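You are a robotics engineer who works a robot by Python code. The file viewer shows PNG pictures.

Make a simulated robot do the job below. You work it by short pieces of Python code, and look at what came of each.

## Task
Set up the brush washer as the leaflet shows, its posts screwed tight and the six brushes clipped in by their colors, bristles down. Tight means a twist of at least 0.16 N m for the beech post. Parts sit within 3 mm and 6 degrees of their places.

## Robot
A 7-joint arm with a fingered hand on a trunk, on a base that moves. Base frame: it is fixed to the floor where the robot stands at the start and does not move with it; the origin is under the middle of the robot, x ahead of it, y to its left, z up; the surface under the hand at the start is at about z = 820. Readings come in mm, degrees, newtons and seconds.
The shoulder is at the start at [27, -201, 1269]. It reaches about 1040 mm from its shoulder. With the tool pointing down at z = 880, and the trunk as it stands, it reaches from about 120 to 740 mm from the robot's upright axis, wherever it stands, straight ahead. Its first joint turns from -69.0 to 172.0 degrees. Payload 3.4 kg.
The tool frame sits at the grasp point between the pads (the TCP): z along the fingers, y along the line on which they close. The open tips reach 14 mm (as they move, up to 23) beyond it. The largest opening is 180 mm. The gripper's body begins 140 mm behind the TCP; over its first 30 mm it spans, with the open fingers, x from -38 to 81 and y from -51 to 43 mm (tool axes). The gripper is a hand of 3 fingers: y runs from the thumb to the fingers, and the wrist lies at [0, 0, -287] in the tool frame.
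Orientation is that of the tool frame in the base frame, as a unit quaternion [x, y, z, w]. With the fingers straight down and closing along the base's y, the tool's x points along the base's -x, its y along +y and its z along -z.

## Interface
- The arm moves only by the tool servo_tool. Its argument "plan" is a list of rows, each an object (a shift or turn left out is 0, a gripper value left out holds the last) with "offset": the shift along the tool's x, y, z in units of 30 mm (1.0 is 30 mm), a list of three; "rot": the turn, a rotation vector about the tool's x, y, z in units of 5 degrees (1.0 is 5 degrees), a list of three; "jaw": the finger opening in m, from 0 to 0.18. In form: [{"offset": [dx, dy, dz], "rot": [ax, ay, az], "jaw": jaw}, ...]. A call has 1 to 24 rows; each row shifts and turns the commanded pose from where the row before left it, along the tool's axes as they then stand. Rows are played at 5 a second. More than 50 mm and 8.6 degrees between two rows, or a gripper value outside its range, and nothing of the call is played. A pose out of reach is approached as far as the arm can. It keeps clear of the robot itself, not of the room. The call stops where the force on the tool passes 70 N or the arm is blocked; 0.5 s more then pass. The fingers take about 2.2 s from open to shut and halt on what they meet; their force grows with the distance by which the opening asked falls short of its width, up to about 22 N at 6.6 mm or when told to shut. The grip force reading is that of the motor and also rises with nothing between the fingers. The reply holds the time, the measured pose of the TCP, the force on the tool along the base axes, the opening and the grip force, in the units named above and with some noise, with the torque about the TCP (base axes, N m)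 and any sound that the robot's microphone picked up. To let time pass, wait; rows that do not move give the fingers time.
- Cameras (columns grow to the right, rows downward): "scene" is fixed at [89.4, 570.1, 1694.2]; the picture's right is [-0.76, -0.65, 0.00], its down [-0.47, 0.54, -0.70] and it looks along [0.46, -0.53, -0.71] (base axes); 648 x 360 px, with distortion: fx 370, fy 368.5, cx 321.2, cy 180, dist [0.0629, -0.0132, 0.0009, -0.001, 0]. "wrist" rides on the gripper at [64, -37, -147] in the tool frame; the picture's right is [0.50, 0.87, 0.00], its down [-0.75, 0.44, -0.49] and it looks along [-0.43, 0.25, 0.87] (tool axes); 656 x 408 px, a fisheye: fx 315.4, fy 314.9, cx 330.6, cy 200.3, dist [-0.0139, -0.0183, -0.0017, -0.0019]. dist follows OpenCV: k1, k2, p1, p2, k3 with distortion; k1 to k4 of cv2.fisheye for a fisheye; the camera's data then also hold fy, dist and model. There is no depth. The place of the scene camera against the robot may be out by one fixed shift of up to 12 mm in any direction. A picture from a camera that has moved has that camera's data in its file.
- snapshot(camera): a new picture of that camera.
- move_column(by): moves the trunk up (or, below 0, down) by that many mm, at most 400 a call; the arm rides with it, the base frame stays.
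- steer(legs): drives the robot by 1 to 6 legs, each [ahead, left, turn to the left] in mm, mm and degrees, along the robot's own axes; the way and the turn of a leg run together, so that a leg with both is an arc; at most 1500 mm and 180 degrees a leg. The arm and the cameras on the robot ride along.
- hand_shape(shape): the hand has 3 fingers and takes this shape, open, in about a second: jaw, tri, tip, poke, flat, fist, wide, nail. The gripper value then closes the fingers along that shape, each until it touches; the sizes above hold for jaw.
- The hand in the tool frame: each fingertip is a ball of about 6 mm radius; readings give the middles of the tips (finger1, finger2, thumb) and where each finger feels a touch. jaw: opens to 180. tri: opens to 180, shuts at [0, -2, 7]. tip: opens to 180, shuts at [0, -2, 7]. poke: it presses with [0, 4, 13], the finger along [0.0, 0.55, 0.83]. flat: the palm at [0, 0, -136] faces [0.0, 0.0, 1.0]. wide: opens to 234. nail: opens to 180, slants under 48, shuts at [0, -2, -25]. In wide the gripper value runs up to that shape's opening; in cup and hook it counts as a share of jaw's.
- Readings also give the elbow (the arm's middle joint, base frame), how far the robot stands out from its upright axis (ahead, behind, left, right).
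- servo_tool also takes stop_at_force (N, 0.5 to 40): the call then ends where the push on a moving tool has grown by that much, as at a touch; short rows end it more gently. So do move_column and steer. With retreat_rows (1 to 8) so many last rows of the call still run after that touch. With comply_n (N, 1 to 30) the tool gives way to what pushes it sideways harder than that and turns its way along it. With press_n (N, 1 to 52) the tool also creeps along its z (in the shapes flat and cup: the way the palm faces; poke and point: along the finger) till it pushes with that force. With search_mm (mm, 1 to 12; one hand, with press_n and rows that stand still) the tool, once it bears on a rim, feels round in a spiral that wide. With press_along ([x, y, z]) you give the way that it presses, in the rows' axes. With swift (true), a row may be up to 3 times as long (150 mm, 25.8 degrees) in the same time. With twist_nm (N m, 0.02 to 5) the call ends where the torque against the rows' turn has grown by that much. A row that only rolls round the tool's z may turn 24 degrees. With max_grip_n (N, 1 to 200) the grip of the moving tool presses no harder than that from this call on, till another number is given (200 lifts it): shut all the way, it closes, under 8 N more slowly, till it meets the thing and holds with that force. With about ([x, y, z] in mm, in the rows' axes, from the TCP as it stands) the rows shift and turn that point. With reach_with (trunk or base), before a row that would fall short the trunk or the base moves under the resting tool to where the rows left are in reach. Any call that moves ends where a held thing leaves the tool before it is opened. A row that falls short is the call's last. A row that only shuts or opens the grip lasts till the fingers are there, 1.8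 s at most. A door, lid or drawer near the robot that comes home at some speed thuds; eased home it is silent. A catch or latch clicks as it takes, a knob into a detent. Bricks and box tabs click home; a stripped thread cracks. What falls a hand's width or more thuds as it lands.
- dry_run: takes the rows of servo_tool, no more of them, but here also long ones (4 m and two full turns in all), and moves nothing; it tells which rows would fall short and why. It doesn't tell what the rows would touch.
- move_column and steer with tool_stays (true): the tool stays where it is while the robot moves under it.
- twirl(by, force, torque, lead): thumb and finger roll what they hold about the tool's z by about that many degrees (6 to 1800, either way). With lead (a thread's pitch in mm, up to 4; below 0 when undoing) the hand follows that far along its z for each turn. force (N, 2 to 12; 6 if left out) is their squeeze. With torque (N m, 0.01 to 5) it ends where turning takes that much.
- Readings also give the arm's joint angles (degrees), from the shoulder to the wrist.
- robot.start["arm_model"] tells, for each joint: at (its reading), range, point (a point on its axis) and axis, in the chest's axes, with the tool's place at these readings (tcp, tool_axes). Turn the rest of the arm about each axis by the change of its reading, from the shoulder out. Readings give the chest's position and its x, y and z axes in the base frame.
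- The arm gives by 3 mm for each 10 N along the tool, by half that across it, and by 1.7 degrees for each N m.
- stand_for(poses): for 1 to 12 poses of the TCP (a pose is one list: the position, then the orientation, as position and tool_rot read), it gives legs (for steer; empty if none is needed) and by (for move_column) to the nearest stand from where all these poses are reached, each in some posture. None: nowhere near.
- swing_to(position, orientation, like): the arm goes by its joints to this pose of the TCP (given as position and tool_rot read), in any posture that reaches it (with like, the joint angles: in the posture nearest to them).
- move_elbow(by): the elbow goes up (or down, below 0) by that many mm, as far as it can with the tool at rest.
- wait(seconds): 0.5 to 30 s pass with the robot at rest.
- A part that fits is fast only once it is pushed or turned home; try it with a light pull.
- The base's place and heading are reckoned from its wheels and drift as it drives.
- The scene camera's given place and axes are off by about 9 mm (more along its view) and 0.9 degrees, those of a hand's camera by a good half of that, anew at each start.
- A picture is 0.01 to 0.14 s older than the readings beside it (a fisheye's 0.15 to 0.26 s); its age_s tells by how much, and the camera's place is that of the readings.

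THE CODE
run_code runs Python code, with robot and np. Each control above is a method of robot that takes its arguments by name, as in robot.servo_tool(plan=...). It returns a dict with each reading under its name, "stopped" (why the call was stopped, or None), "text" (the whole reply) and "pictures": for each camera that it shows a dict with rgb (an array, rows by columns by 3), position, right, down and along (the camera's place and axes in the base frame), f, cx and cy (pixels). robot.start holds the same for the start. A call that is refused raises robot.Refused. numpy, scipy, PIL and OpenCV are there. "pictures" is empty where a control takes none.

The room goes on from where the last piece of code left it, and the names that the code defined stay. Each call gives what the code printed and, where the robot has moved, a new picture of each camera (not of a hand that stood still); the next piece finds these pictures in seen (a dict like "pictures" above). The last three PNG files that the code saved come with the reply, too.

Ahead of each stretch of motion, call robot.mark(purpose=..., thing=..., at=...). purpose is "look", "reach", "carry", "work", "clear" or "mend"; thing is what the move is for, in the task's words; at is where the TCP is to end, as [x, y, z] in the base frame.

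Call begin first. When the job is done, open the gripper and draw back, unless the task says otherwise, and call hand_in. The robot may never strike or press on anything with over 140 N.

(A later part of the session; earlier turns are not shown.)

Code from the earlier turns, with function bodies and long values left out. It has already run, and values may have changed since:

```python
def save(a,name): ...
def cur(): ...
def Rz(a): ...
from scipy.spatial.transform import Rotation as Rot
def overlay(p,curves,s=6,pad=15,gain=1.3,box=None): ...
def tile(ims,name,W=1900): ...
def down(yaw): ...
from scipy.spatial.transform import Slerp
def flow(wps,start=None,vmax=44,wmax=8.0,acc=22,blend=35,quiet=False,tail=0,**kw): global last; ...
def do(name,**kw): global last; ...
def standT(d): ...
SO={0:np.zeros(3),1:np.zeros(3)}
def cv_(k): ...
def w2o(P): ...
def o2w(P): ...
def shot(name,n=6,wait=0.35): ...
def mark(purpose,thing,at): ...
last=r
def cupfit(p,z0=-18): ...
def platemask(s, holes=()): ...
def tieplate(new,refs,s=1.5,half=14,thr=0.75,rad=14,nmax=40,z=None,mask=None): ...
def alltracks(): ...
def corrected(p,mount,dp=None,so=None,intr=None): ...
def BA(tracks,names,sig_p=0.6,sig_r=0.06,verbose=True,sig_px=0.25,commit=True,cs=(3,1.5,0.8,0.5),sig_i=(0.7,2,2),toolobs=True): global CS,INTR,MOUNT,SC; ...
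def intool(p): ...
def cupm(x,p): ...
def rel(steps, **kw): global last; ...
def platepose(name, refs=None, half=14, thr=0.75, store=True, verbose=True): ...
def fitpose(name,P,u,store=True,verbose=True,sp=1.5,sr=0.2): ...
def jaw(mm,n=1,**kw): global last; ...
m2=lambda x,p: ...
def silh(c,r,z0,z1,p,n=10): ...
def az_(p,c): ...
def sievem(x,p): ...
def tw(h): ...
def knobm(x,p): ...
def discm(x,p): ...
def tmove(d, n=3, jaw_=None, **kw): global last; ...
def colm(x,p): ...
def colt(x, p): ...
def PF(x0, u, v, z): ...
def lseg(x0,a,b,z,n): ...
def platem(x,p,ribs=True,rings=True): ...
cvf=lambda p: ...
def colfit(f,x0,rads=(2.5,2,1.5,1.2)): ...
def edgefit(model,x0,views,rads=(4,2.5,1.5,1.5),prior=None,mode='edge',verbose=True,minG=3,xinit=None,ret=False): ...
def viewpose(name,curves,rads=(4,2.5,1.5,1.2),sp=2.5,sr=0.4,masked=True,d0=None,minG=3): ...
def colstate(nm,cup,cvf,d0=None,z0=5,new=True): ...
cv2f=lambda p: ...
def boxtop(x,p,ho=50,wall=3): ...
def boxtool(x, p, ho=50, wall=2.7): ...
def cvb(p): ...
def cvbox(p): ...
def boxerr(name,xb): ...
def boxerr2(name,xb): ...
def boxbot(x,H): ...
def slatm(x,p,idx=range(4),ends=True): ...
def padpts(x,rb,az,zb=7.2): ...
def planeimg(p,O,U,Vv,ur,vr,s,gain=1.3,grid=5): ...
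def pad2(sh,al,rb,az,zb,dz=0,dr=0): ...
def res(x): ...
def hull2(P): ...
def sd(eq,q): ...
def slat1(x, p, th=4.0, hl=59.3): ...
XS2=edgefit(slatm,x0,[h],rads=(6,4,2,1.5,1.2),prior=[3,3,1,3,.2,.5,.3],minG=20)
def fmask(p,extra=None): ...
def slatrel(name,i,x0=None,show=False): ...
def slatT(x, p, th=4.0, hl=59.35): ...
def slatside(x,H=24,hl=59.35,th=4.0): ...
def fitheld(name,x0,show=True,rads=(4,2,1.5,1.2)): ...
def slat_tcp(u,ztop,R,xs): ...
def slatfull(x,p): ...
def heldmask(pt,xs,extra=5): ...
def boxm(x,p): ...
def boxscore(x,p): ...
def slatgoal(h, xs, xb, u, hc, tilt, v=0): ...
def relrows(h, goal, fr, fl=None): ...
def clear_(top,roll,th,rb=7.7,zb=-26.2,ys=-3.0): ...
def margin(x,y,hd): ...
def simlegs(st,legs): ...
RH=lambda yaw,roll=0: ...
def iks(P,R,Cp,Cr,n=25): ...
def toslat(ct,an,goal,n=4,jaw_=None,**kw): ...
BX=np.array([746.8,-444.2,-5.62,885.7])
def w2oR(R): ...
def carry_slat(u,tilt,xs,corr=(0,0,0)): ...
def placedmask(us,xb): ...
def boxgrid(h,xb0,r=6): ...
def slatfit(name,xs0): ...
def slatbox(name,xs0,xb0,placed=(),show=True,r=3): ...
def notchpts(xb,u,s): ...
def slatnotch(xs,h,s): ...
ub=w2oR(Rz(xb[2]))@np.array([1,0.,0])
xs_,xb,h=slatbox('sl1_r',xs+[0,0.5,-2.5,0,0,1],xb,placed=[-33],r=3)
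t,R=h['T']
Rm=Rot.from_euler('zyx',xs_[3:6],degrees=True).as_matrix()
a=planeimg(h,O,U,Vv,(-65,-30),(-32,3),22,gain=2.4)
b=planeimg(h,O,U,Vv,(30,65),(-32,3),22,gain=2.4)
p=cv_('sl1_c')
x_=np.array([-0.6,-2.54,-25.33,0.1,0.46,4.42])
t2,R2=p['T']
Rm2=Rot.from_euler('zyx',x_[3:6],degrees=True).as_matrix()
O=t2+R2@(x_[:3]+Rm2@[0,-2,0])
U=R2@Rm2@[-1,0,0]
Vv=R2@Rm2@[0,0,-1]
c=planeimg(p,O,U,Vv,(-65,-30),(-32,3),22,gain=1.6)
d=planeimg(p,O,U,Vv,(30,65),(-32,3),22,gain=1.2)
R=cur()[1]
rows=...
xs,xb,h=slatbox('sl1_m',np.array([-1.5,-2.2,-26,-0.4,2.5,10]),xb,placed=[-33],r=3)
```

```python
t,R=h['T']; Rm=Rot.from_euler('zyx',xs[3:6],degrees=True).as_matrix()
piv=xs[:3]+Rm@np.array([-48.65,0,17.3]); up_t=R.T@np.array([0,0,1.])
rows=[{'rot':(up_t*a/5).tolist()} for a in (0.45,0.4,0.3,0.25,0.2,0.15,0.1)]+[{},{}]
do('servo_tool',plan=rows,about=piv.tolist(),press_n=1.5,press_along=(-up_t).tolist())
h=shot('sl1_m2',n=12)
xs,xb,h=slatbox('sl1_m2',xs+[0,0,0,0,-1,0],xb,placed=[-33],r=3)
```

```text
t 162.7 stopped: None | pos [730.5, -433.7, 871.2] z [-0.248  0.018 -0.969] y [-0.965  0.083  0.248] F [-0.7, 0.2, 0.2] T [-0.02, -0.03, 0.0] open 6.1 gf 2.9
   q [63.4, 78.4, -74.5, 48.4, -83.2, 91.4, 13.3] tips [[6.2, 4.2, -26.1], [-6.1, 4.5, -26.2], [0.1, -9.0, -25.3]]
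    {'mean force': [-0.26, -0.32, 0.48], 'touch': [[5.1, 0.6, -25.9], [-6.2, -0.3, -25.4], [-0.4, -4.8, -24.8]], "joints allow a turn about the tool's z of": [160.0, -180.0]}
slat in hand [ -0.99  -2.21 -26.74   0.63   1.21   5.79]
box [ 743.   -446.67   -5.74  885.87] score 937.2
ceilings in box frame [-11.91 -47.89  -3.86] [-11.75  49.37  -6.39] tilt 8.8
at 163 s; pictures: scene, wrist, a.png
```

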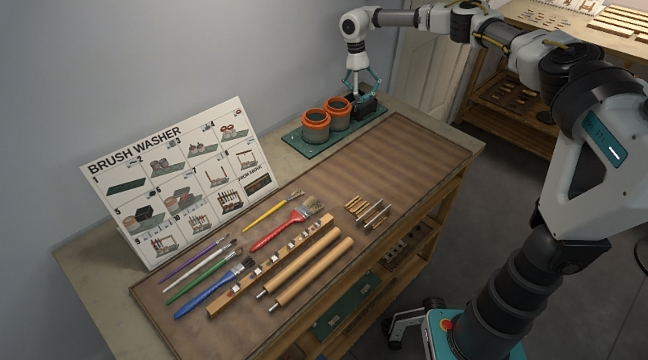

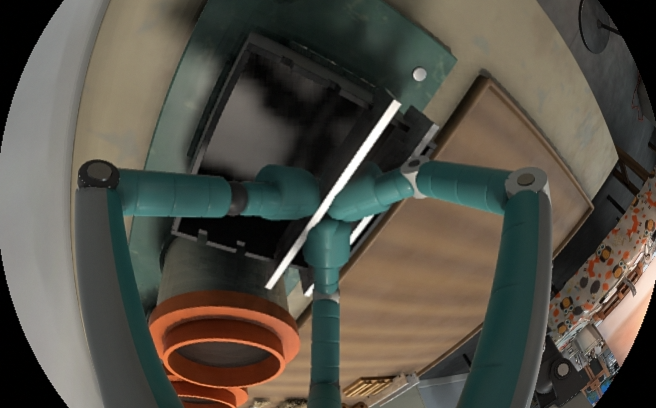

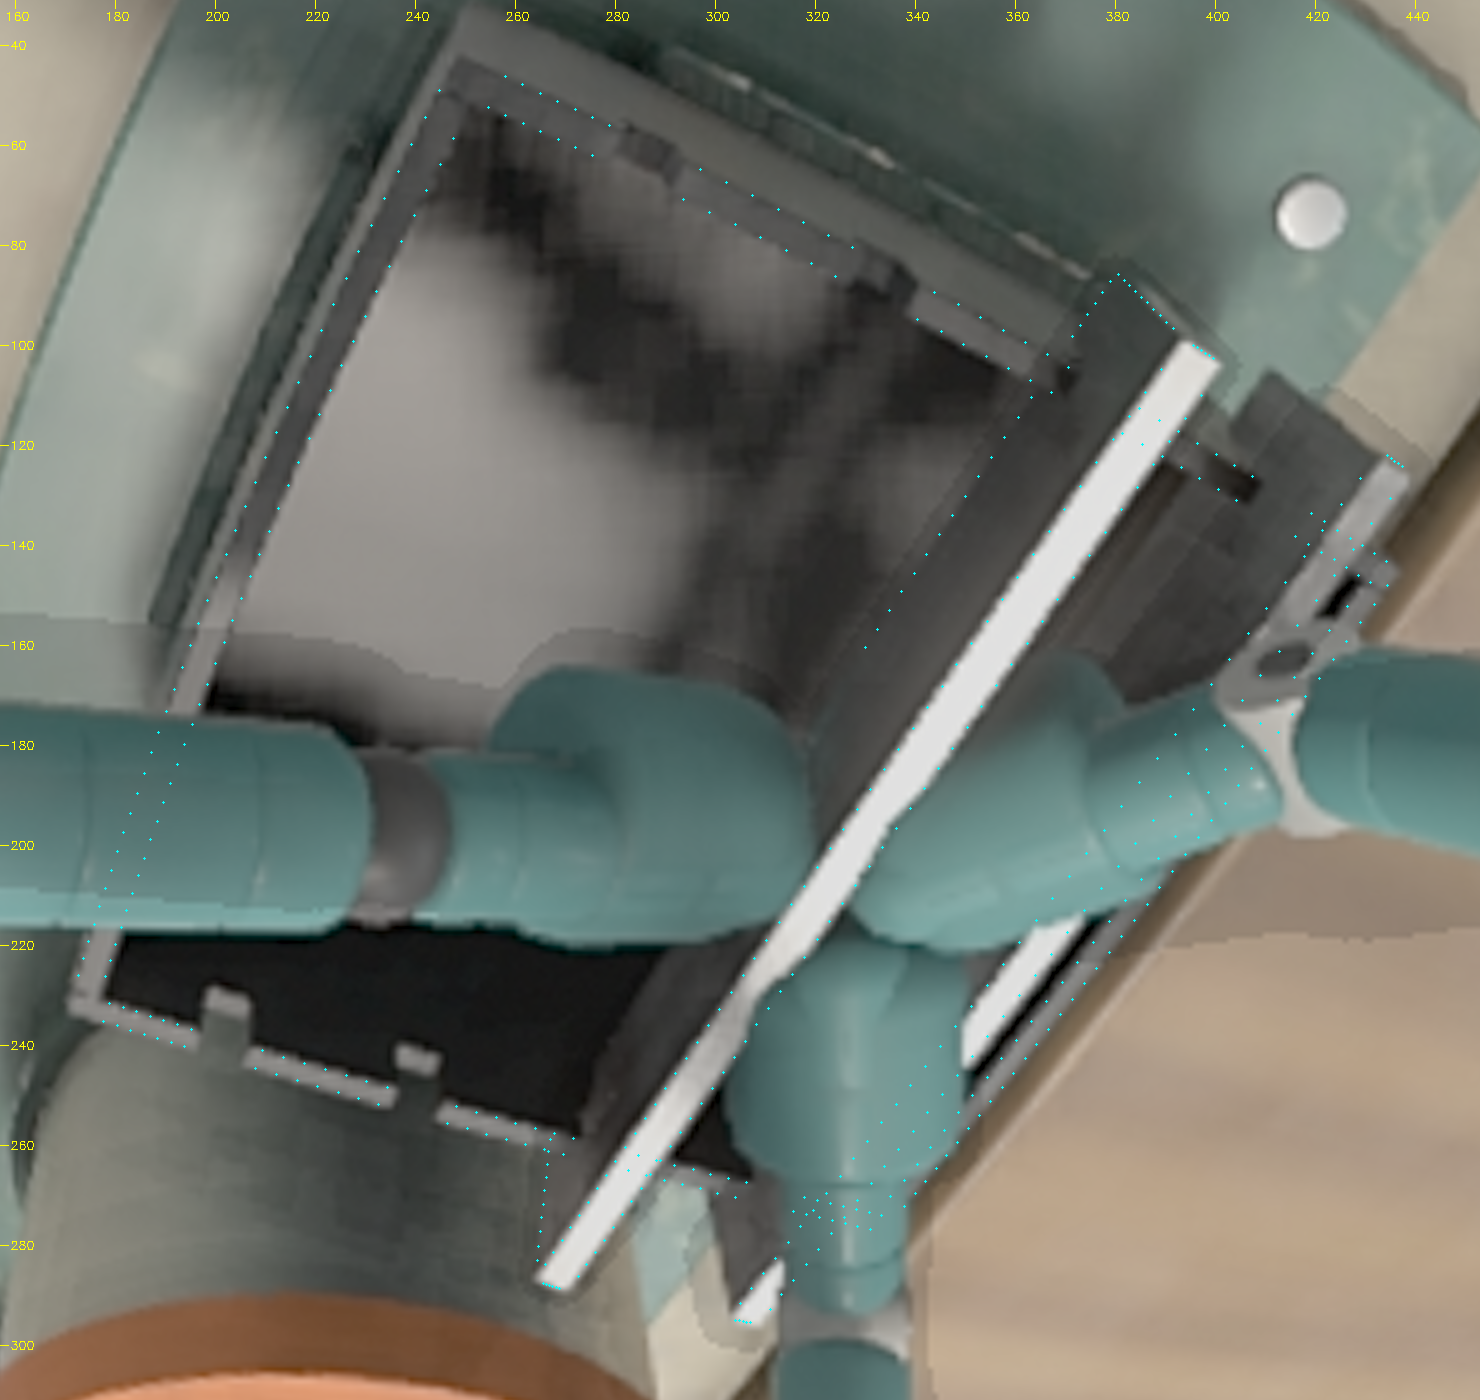

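```python
mark('clear','slat',cur()[0]+[0,0,25])
rel([(0,0,0,15),(0,0,4),(1,0,10),(1,0,10)])
h=shot('sl1_r2',n=10)
def seatcheck(name,us,xb0):
    h=cv_(name); m0=h['mask']; h['mask']=m0*placedmask(us,xb0)(h); c0=boxgrid(h,xb0,3); h['mask']=m0*placedmask(us,c0[0])(h)
    xb=max([edgefit(boxm,[x0[0],x0[1],xb0[2],x0[3]],[h],rads=(1.5,1.2,1),prior=[3,3,1,3],minG=4,verbose=False) for x0 in c0],key=lambda x:boxscore(x,h)); print('box',xb.round(2))
    h['mask']=m0; pl=[]
    for u in us:
        pl+=slat1([*PF(xb[:3],u,0.5,0)[:2],xb[2],xb[3]+10.8],h)
    save(overlay(h,boxm(xb,h)[:4]+pl,s=5,gain=1.6),'a.png'); return xb
xb=seatcheck('sl1_r2',[-33.2,-11.1],xb)
```

```text
t 164.6 stopped: None | pos [732.0, -435.3, 895.3] z [-0.248  0.018 -0.969] y [-0.965  0.083  0.248] F [0.6, 0.1, -0.4] T [-0.01, 0.01, -0.03] open 14.9 gf 0.0
   q [65.9, 78.9, -73.6, 48.8, -84.9, 94.3, 13.6] tips [[11.9, 6.5, -24.6], [-11.9, 6.8, -24.8], [-0.5, -14.3, -25.1]]
    {"joints allow a turn about the tool's z of": [160.0, -180.0]}
box [ 743.31 -447.66   -5.77  889.08]
at 165 s; pictures: scene, wrist, a.png
```

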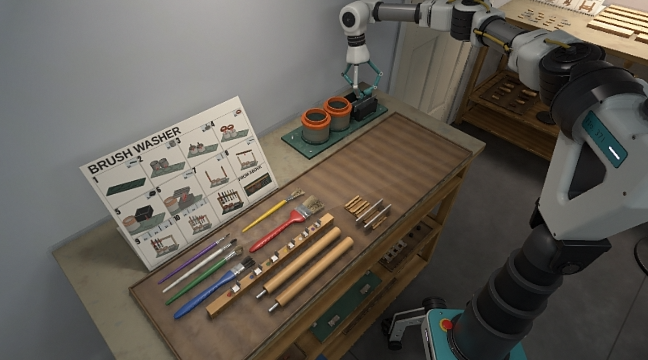

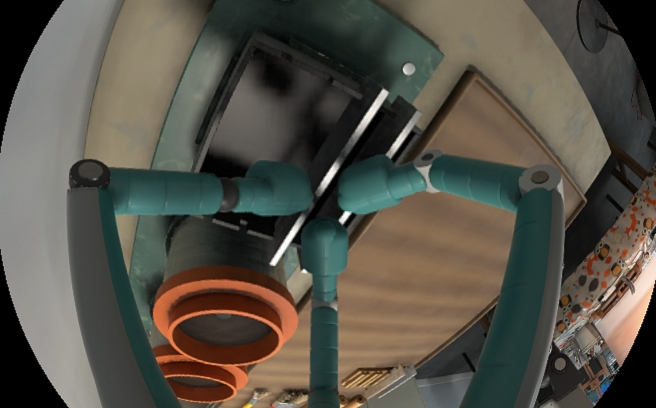

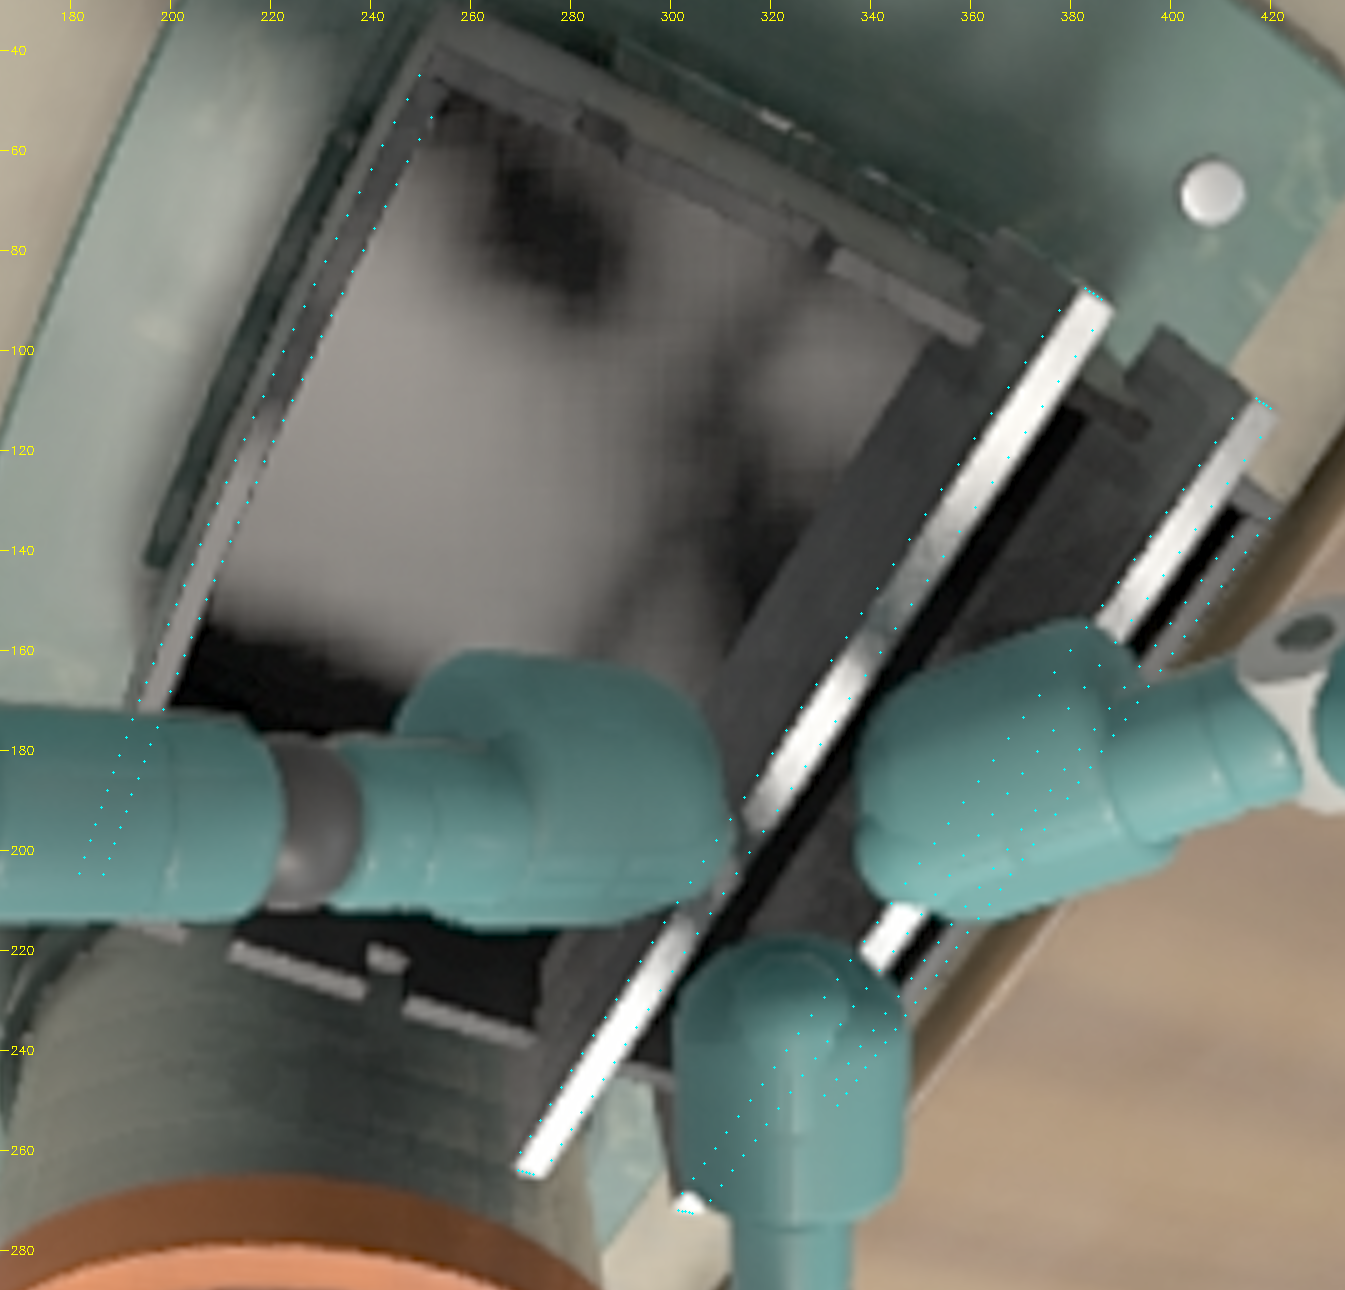

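```python
def adjSO(n,mid,off,dyaw):
    R,t=standT(SO[n]); mid=np.r_[mid,0.]; Po=R.T@(mid-t); a=SO[n][2]+dyaw; c=np.array([600.,-300,0])
    d=mid+np.r_[off,0]-(c+Rz(a)@(Po-c)); SO[n]=np.array([d[0],d[1],a]); print('SO',SO[n].round(2))
adjSO(2,[584,-251],[2.4,1.8],0.25)
XS2[:4]=[426.5,-54.8,-4.63,853.8]
def goto_slat(i):
    p0,R0=cur(); S=w2o(PF(XS2[:3],(1.5-i)*XS2[4],0,XS2[3])); R=w2oR(down(90+XS2[2]))
    hov=S-R@np.array([0,-3.8,8]); mark('reach','slat',S-R@np.array([0,-3.8,-23]))
    Rmid=Slerp([0,1],Rot.from_matrix([R0,R]))(0.45).as_matrix()
    return flow([(p0+[-12,0,35],R0),([590,-370,925],Rmid),(hov+[6,-10,40],R),(hov,R)],acc=12,blend=60)
goto_slat(2)
h=shot('sl2_b'); ct,an=slatrel('sl2_b',2,show=True)
```

```text
SO [-1.87 -6.14 -0.34]
t 169.0 stopped: None | pos [408.3, -48.4, 864.7] z [-0.001  0.001 -1.   ] y [-0.997  0.076  0.001] F [-0.2, -0.4, 0.2] T [0.05, 0.02, -0.02] open 15.0 gf 0.1
   q [64.2, 55.6, -76.0, 118.1, -107.4, 89.5, 104.9] tips [[11.9, 6.5, -24.6], [-11.9, 6.8, -24.8], [-0.5, -14.3, -25.1]]
    {"joints allow a turn about the tool's z of": [70.0, -280.0]}
[430.02 -56.3   -4.57 854.66  30.17   3.87  59.4 ] n 60 med 0.12
[414.94 -55.54  -4.58 854.67] n 71 med 0.17
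slat top in tool [-0.01 -4.76 10.08] turn -0.13 pitch -0.04
at 169 s; pictures: scene, wrist, a.png
```

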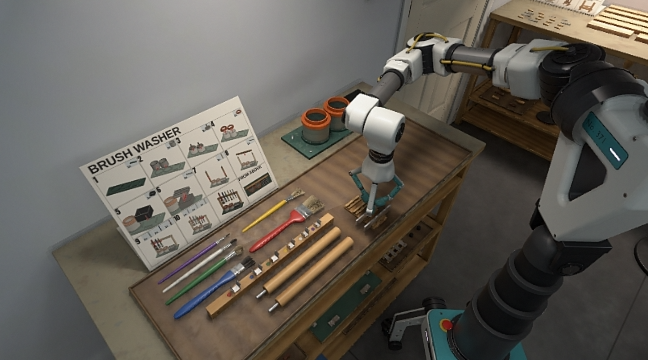

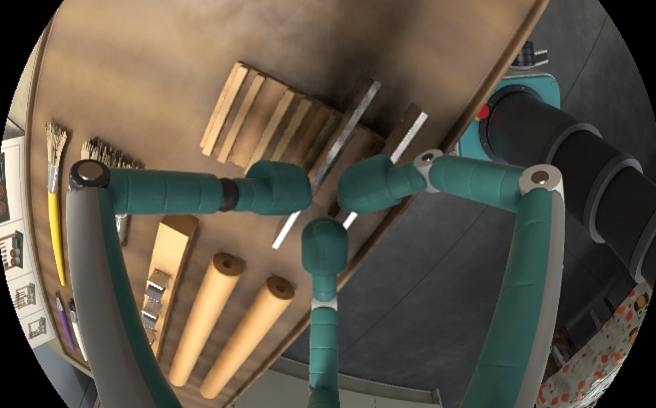

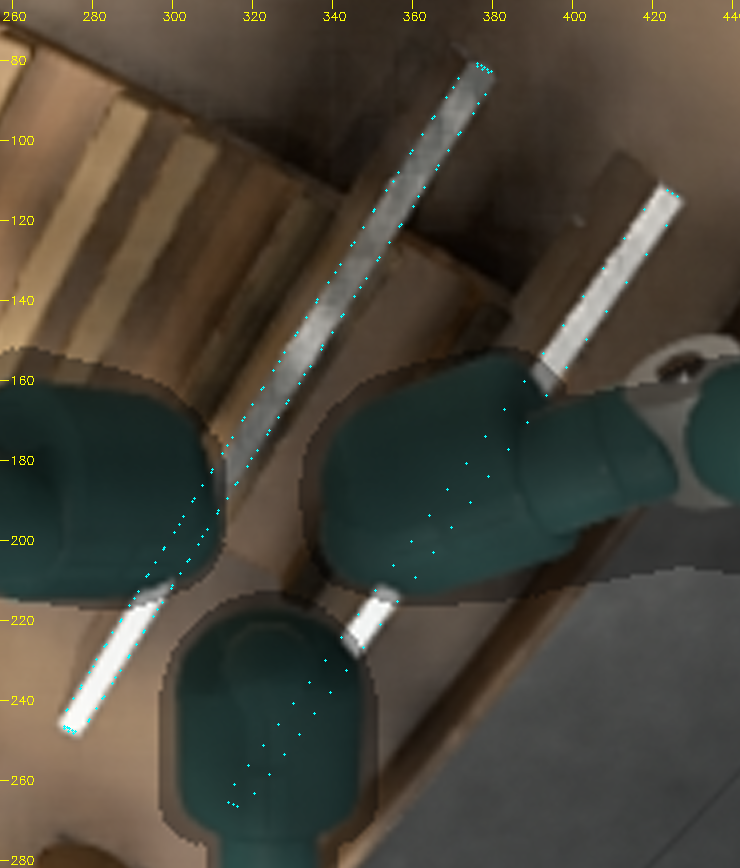

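```python
def pick_slat(i,ct,an,top=-23.6,op=4,gn=8):
    toslat(ct,an,[0.3,-3.7,-7],3)
    shot(f'sl{i}_b2'); ct,an=slatrel(f'sl{i}_b2',i)
    toslat(ct,an,[0.3,-3.7,top],4,stop_at_force=2.5)
    shot(f'sl{i}_g'); ct,an=slatrel(f'sl{i}_g',i)
    if abs(ct[2]-top)<1.6 and abs(ct[1]+3.7)<1.5:
        jaw(op,2,max_grip_n=gn)
        shot(f'sl{i}_c'); xs,pt=slatfit(f'sl{i}_c',np.array([ct[0],-2.4,ct[2]-2,0.3,0,3]))
        save(overlay(pt,slatfull(xs,pt),s=4,gain=1.5),'a.png'); return xs
    print('not closed'); return ct
xs=pick_slat(2,ct,an)
```

```text
t 170.0 stopped: None | pos [410.7, -48.7, 846.1] z [-0.001  0.001 -1.   ] y [-0.997  0.076  0.001] F [0.2, -0.1, -0.6] T [-0.01, -0.03, 0.01] open 15.0 gf 0.0
   q [63.6, 55.3, -78.1, 116.8, -108.9, 87.2, 104.5] tips [[11.9, 6.5, -24.6], [-11.9, 6.8, -24.8], [-0.5, -14.3, -25.1]]
    {"joints allow a turn about the tool's z of": [70.0, -280.0]}
[428.07 -56.01  -4.58 853.29  30.17   3.9   59.39] n 61 med 0.14
[413.   -54.97  -4.59 853.29] n 74 med 0.2
slat top in tool [-0.58 -2.88 -6.2 ] turn -0.13 pitch 0.05
t 171.4 stopped: None | pos [410.5, -45.0, 831.7] z [-0.001  0.001 -1.   ] y [-0.997  0.076  0.001] F [-0.2, 0.5, -0.7] T [0.03, 0.0, -0.01] open 15.0 gf 0.1
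   q [62.3, 54.7, -78.7, 115.7, -110.4, 85.9, 104.2] tips [[11.9, 6.5, -24.6], [-11.9, 6.8, -24.8], [-0.5, -14.3, -25.1]]
    {"joints allow a turn about the tool's z of": [70.0, -280.0]}
[426.64 -54.01  -4.63 854.28  30.18   3.81  59.39] n 63 med 0.1
[411.53 -52.87  -4.59 854.29] n 69 med 0.2
slat top in tool [  0.61  -3.08 -23.16] turn -0.16 pitch 0.04
t 172.9 stopped: None | pos [410.2, -45.5, 831.6] z [-0.001  0.001 -1.   ] y [-0.997  0.076  0.001] F [-0.5, 0.2, 0.1] T [-0.06, -0.02, 0.0] open 4.9 gf 5.0
   q [62.2, 54.8, -78.7, 115.8, -110.5, 85.8, 104.3] tips [[5.8, 4.8, -26.4], [-4.6, 3.7, -25.5], [0.7, -8.7, -25.7]]
    {'mean force': [-0.24, 0.07, -0.07], 'touch': [[4.0, -0.6, -24.4], [-3.3, 0.9, -24.3], [0.1, -5.6, -25.6]], "joints allow a turn about the tool's z of": [70.0, -280.0]}
slat in hand [  0.52  -2.41 -24.84  -0.22  -0.42   5.16]
at 173 s; pictures: scene, wrist, a.png
```

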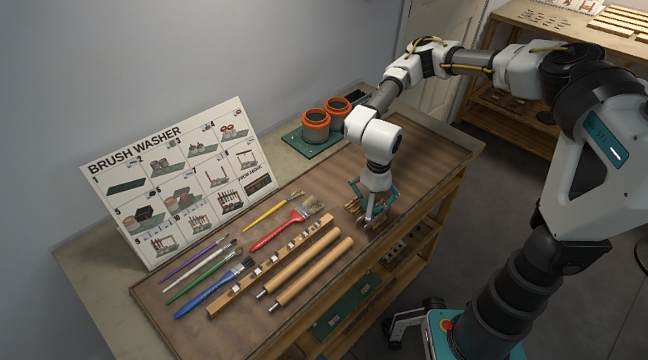

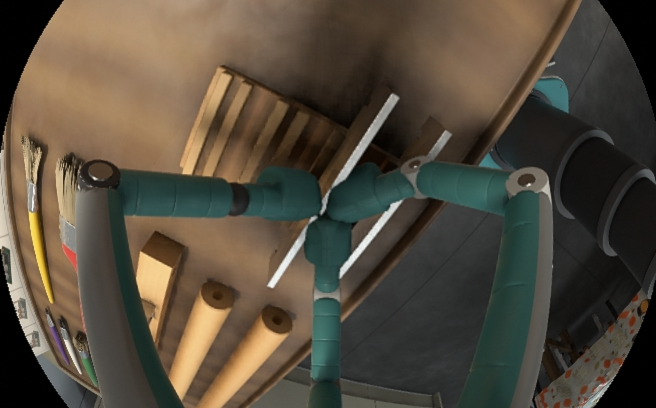

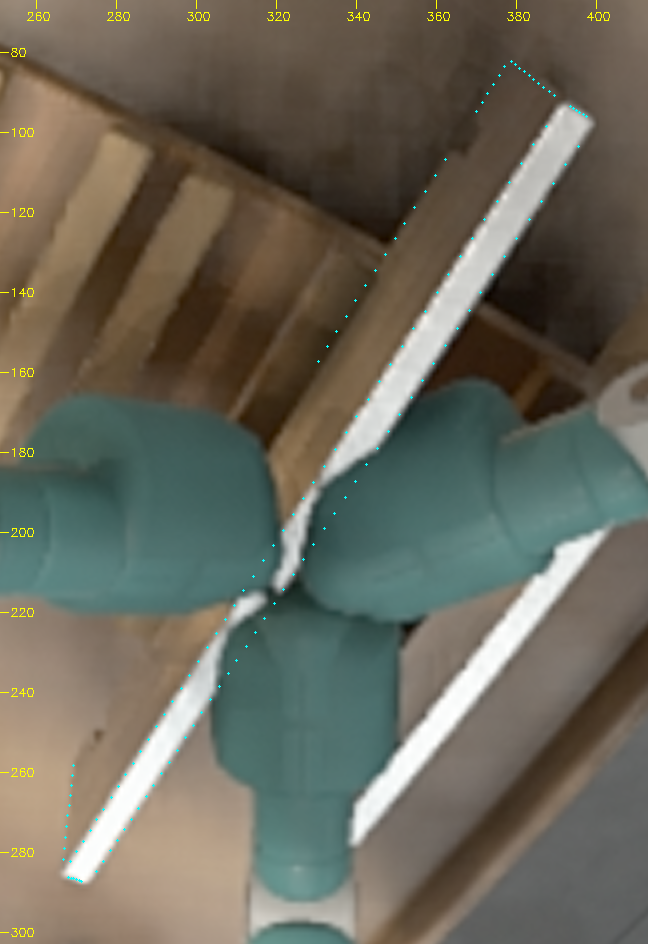

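```python
mark('carry','slat',w2o(PF(BX[:3],11,0,873)))
rel([(0,0,2),(0,0,3),(0,0,0)])
shot('sl2_d'); xs2,pt=slatfit('sl2_d',xs)
def carry_slat(u,tilt,xs,roll,hc=17):
    x_=np.array(xs); x_[4]=0; x_[5]=roll
    P,R=slatgoal(None,x_,BX,u,hc,tilt,v=-1.0); P=w2o(P); R=w2oR(R)
    p0,R0=cur()
    Rmid=Slerp([0,1],Rot.from_matrix([R0,R]))(0.6).as_matrix()
    wps=[(p0+[0,0,50],R0),([600,-385,935],Rmid),(P+[-6,-3,44],R),(P,R)]
    print(P); return flow(wps,vmax=40,acc=12,blend=60)
if xs2[2]<xs[2]+0.8 and last.get('touch') and all(last['touch']):
    carry_slat(11,5.5,xs2,7.5)
    shot('sl2_h',n=10); xs,xb,h=slatbox('sl2_h',xs2+[0,0,0,0,0,1.5],BX,placed=[-33.2,-11],r=5)
```

```text
t 173.8 stopped: None | pos [409.8, -46.9, 835.2] z [-0.001  0.001 -1.   ] y [-0.997  0.076  0.001] F [0.3, -0.4, -0.1] T [-0.01, 0.03, -0.03] open 5.1 gf 3.5
   q [62.5, 54.9, -78.5, 116.0, -110.2, 86.2, 104.4] tips [[6.2, 4.3, -26.1], [-6.3, 4.1, -25.8], [0.6, -9.1, -25.2]]
    {'touch': [[5.6, -1.0, -24.4], [-5.7, -0.7, -23.8], [-0.4, -4.6, -25.0]], "joints allow a turn about the tool's z of": [70.0, -280.0]}
slat in hand [  0.56  -3.09 -24.54   0.27  -1.41   2.98]
[ 753.53800992 -438.02645973  896.70520807]
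t 179.0 stopped: None | pos [751.8, -439.2, 896.1] z [-0.224  0.021 -0.974] y [-0.971  0.082  0.225] F [-0.6, -0.7, 0.0] T [-0.01, 0.01, 0.0] open 5.0 gf 4.5
   q [64.7, 76.8, -69.7, 44.5, -87.8, 94.2, 11.2] tips [[6.2, 4.3, -26.1], [-6.3, 4.1, -25.8], [0.4, -7.9, -25.3]]
    {'touch': [[4.1, 1.1, -23.9], [-4.0, 0.8, -23.4], [0.1, -4.4, -25.6]], "joints allow a turn about the tool's z of": [160.0, -180.0]}
slat in hand [  0.5   -2.6  -24.53   1.05  -1.69   6.29]
box [ 745.31 -445.34   -5.48  886.64] score 759.3
ceilings in box frame [  9.   -51.13  14.93] [10.51 46.13 17.47] tilt 6.7
at 179 s; pictures: scene, wrist, a.png
```

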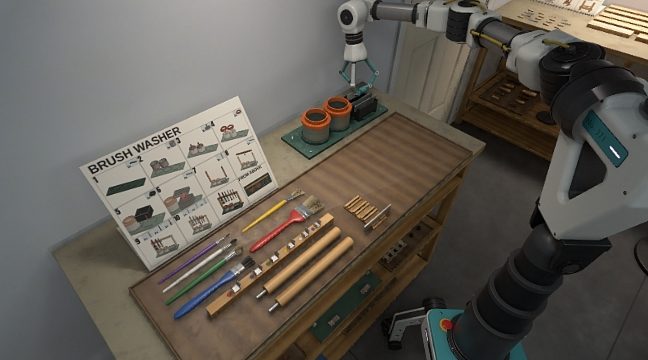

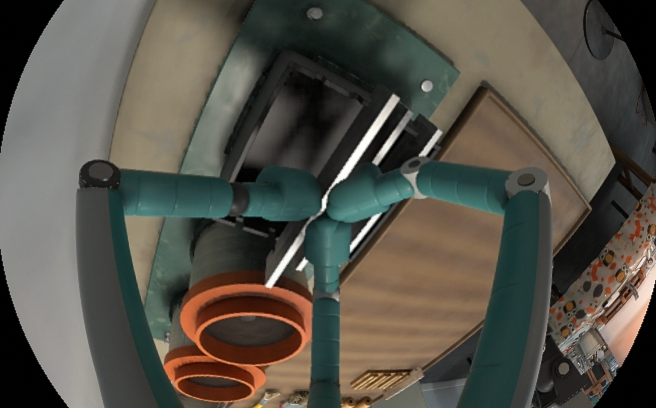

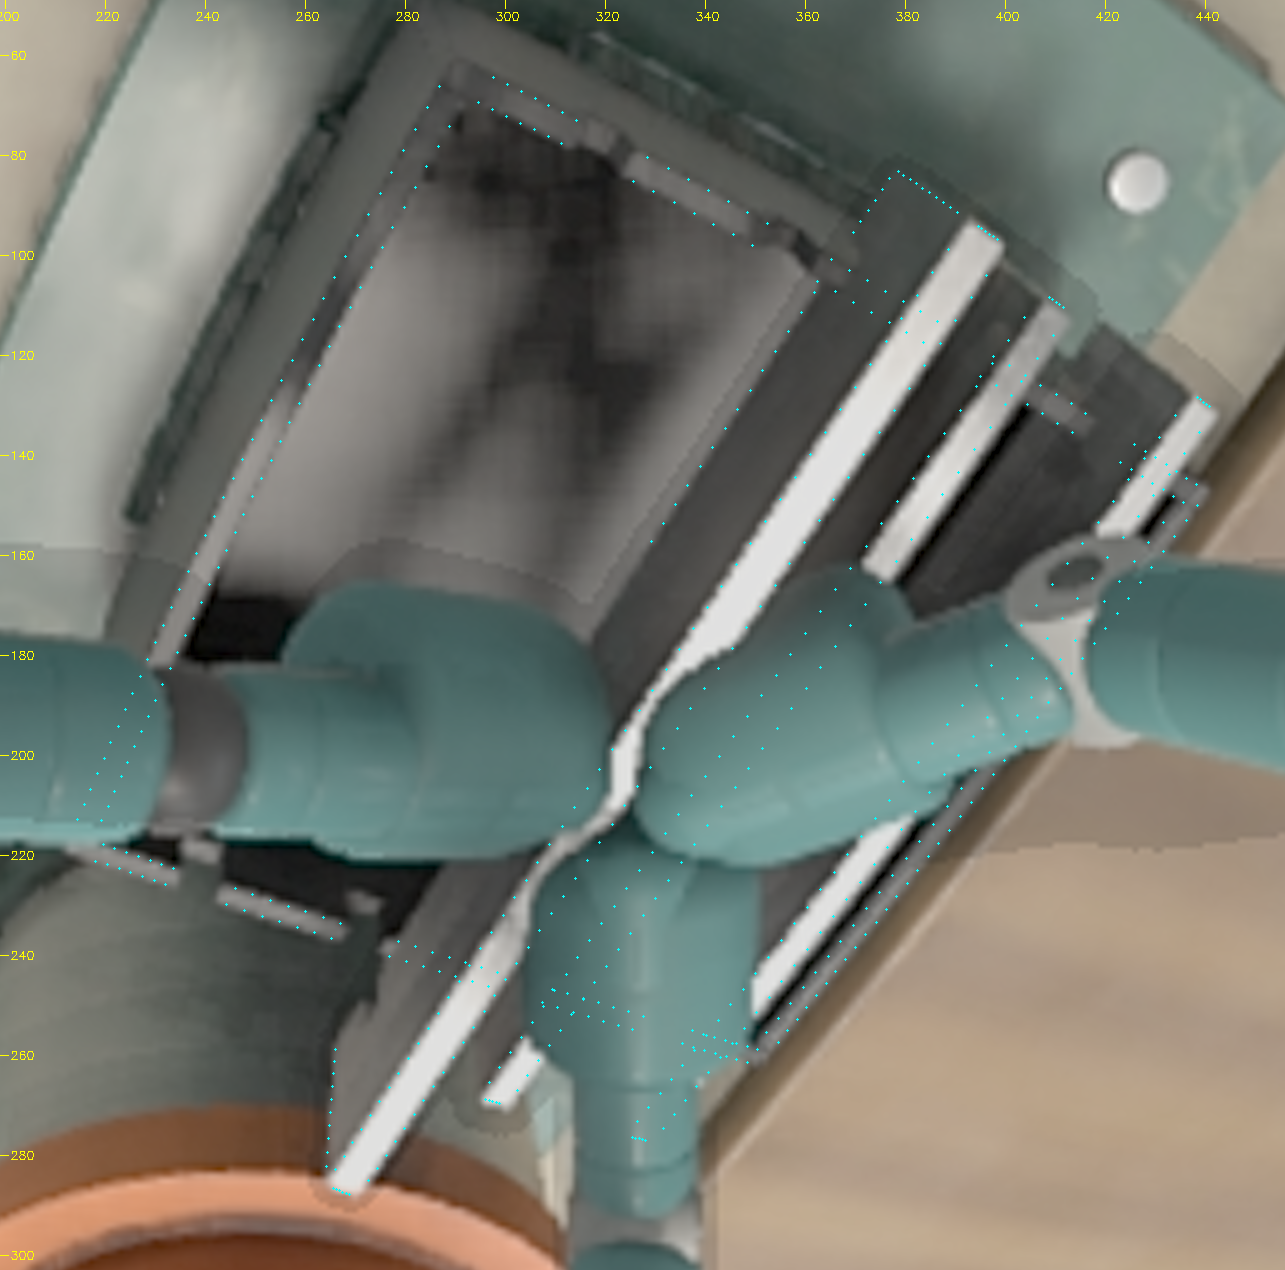

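```python
PL=[-33.2,-11]
rows=relrows(h,slatgoal(h,xs,xb,10.4,8.5,6.5,v=0.4),[.2,.45,.35],[.55,.45,0]); do('servo_tool',plan=rows)
shot('sl2_h2',n=10); xs,xb,h=slatbox('sl2_h2',xs,xb,placed=PL,r=3,show=False)
rows=relrows(h,slatgoal(h,xs,xb,10.4,2,6.5,v=0.4),[.25,.45,.3],[.6,.4,0]); do('servo_tool',plan=rows)
shot('sl2_h3',n=14); xs,xb,h=slatbox('sl2_h3',xs,xb,placed=PL,r=3)
def topview(name,xb,nm='b.png'):
    p=cv_(name); U=PF([0,0,xb[2]],1,0,0); Vv=PF([0,0,xb[2]],0,1,0)
    tile([planeimg(p,[xb[0],xb[1],xb[3]],U,Vv,(-52,52),(-62,-38),17,gain=2.3),planeimg(p,[xb[0],xb[1],xb[3]],U,Vv,(-52,52),(38,62),17,gain=2.3)],nm)
topview('sl2_h3',xb)
```

```text
shift [ 0.92  2.57 -7.72] turn [ 0.25  1.66 -0.52]
t 180.0 stopped: None | pos [754.1, -434.8, 887.3] z [-0.22  -0.009 -0.976] y [-0.973  0.073  0.218] F [-0.4, -0.1, -0.5] T [0.02, -0.05, -0.03] open 4.9 gf 2.6
   q [64.7, 75.9, -70.1, 44.7, -89.3, 93.6, 11.7] tips [[5.9, 4.7, -24.5], [-6.2, 5.1, -25.3], [0.3, -8.8, -25.7]]
    {'touch': [[5.2, -0.3, -25.4], [-6.4, -0.5, -27.0], [0.3, -5.6, -25.0]], "joints allow a turn about the tool's z of": [160.0, -180.0]}
slat in hand [  0.34  -2.66 -23.38  -0.08  -0.79   4.16]
box [ 746.36 -447.86   -5.32  886.25] score 619.5
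ceilings in box frame [ 10.1  -43.72   6.12] [ 8.44 53.56  5.2 ] tilt 8.4
shift [ 0.89 -4.49 -3.83] turn [ 1.88 -0.73  0.88]
t 180.9 stopped: None | pos [755.5, -437.5, 884.5] z [-0.19   0.001 -0.982] y [-0.978  0.088  0.19 ] F [-0.1, 1.5, 0.2] T [-0.02, -0.03, 0.01] open 4.9 gf 2.9
   q [63.1, 77.6, -69.9, 46.8, -87.8, 91.1, 12.9] tips [[6.2, 4.4, -26.6], [-6.4, 4.3, -25.4], [0.3, -8.8, -25.7]]
    {'touch': [[3.7, 0.1, -24.3], [-5.0, 0.1, -24.8], [0.2, -5.5, -25.3]], "joints allow a turn about the tool's z of": [160.0, -180.0]}
slat in hand [  0.27  -2.78 -23.82   1.13  -2.08   3.1 ]
box [ 746.26 -448.63   -5.21  888.2 ] score 735.3
ceilings in box frame [  8.67 -45.54   0.52] [11.36 51.71  2.26] tilt 7.9
at 181 s; pictures: scene, wrist, a.png, b.png
```

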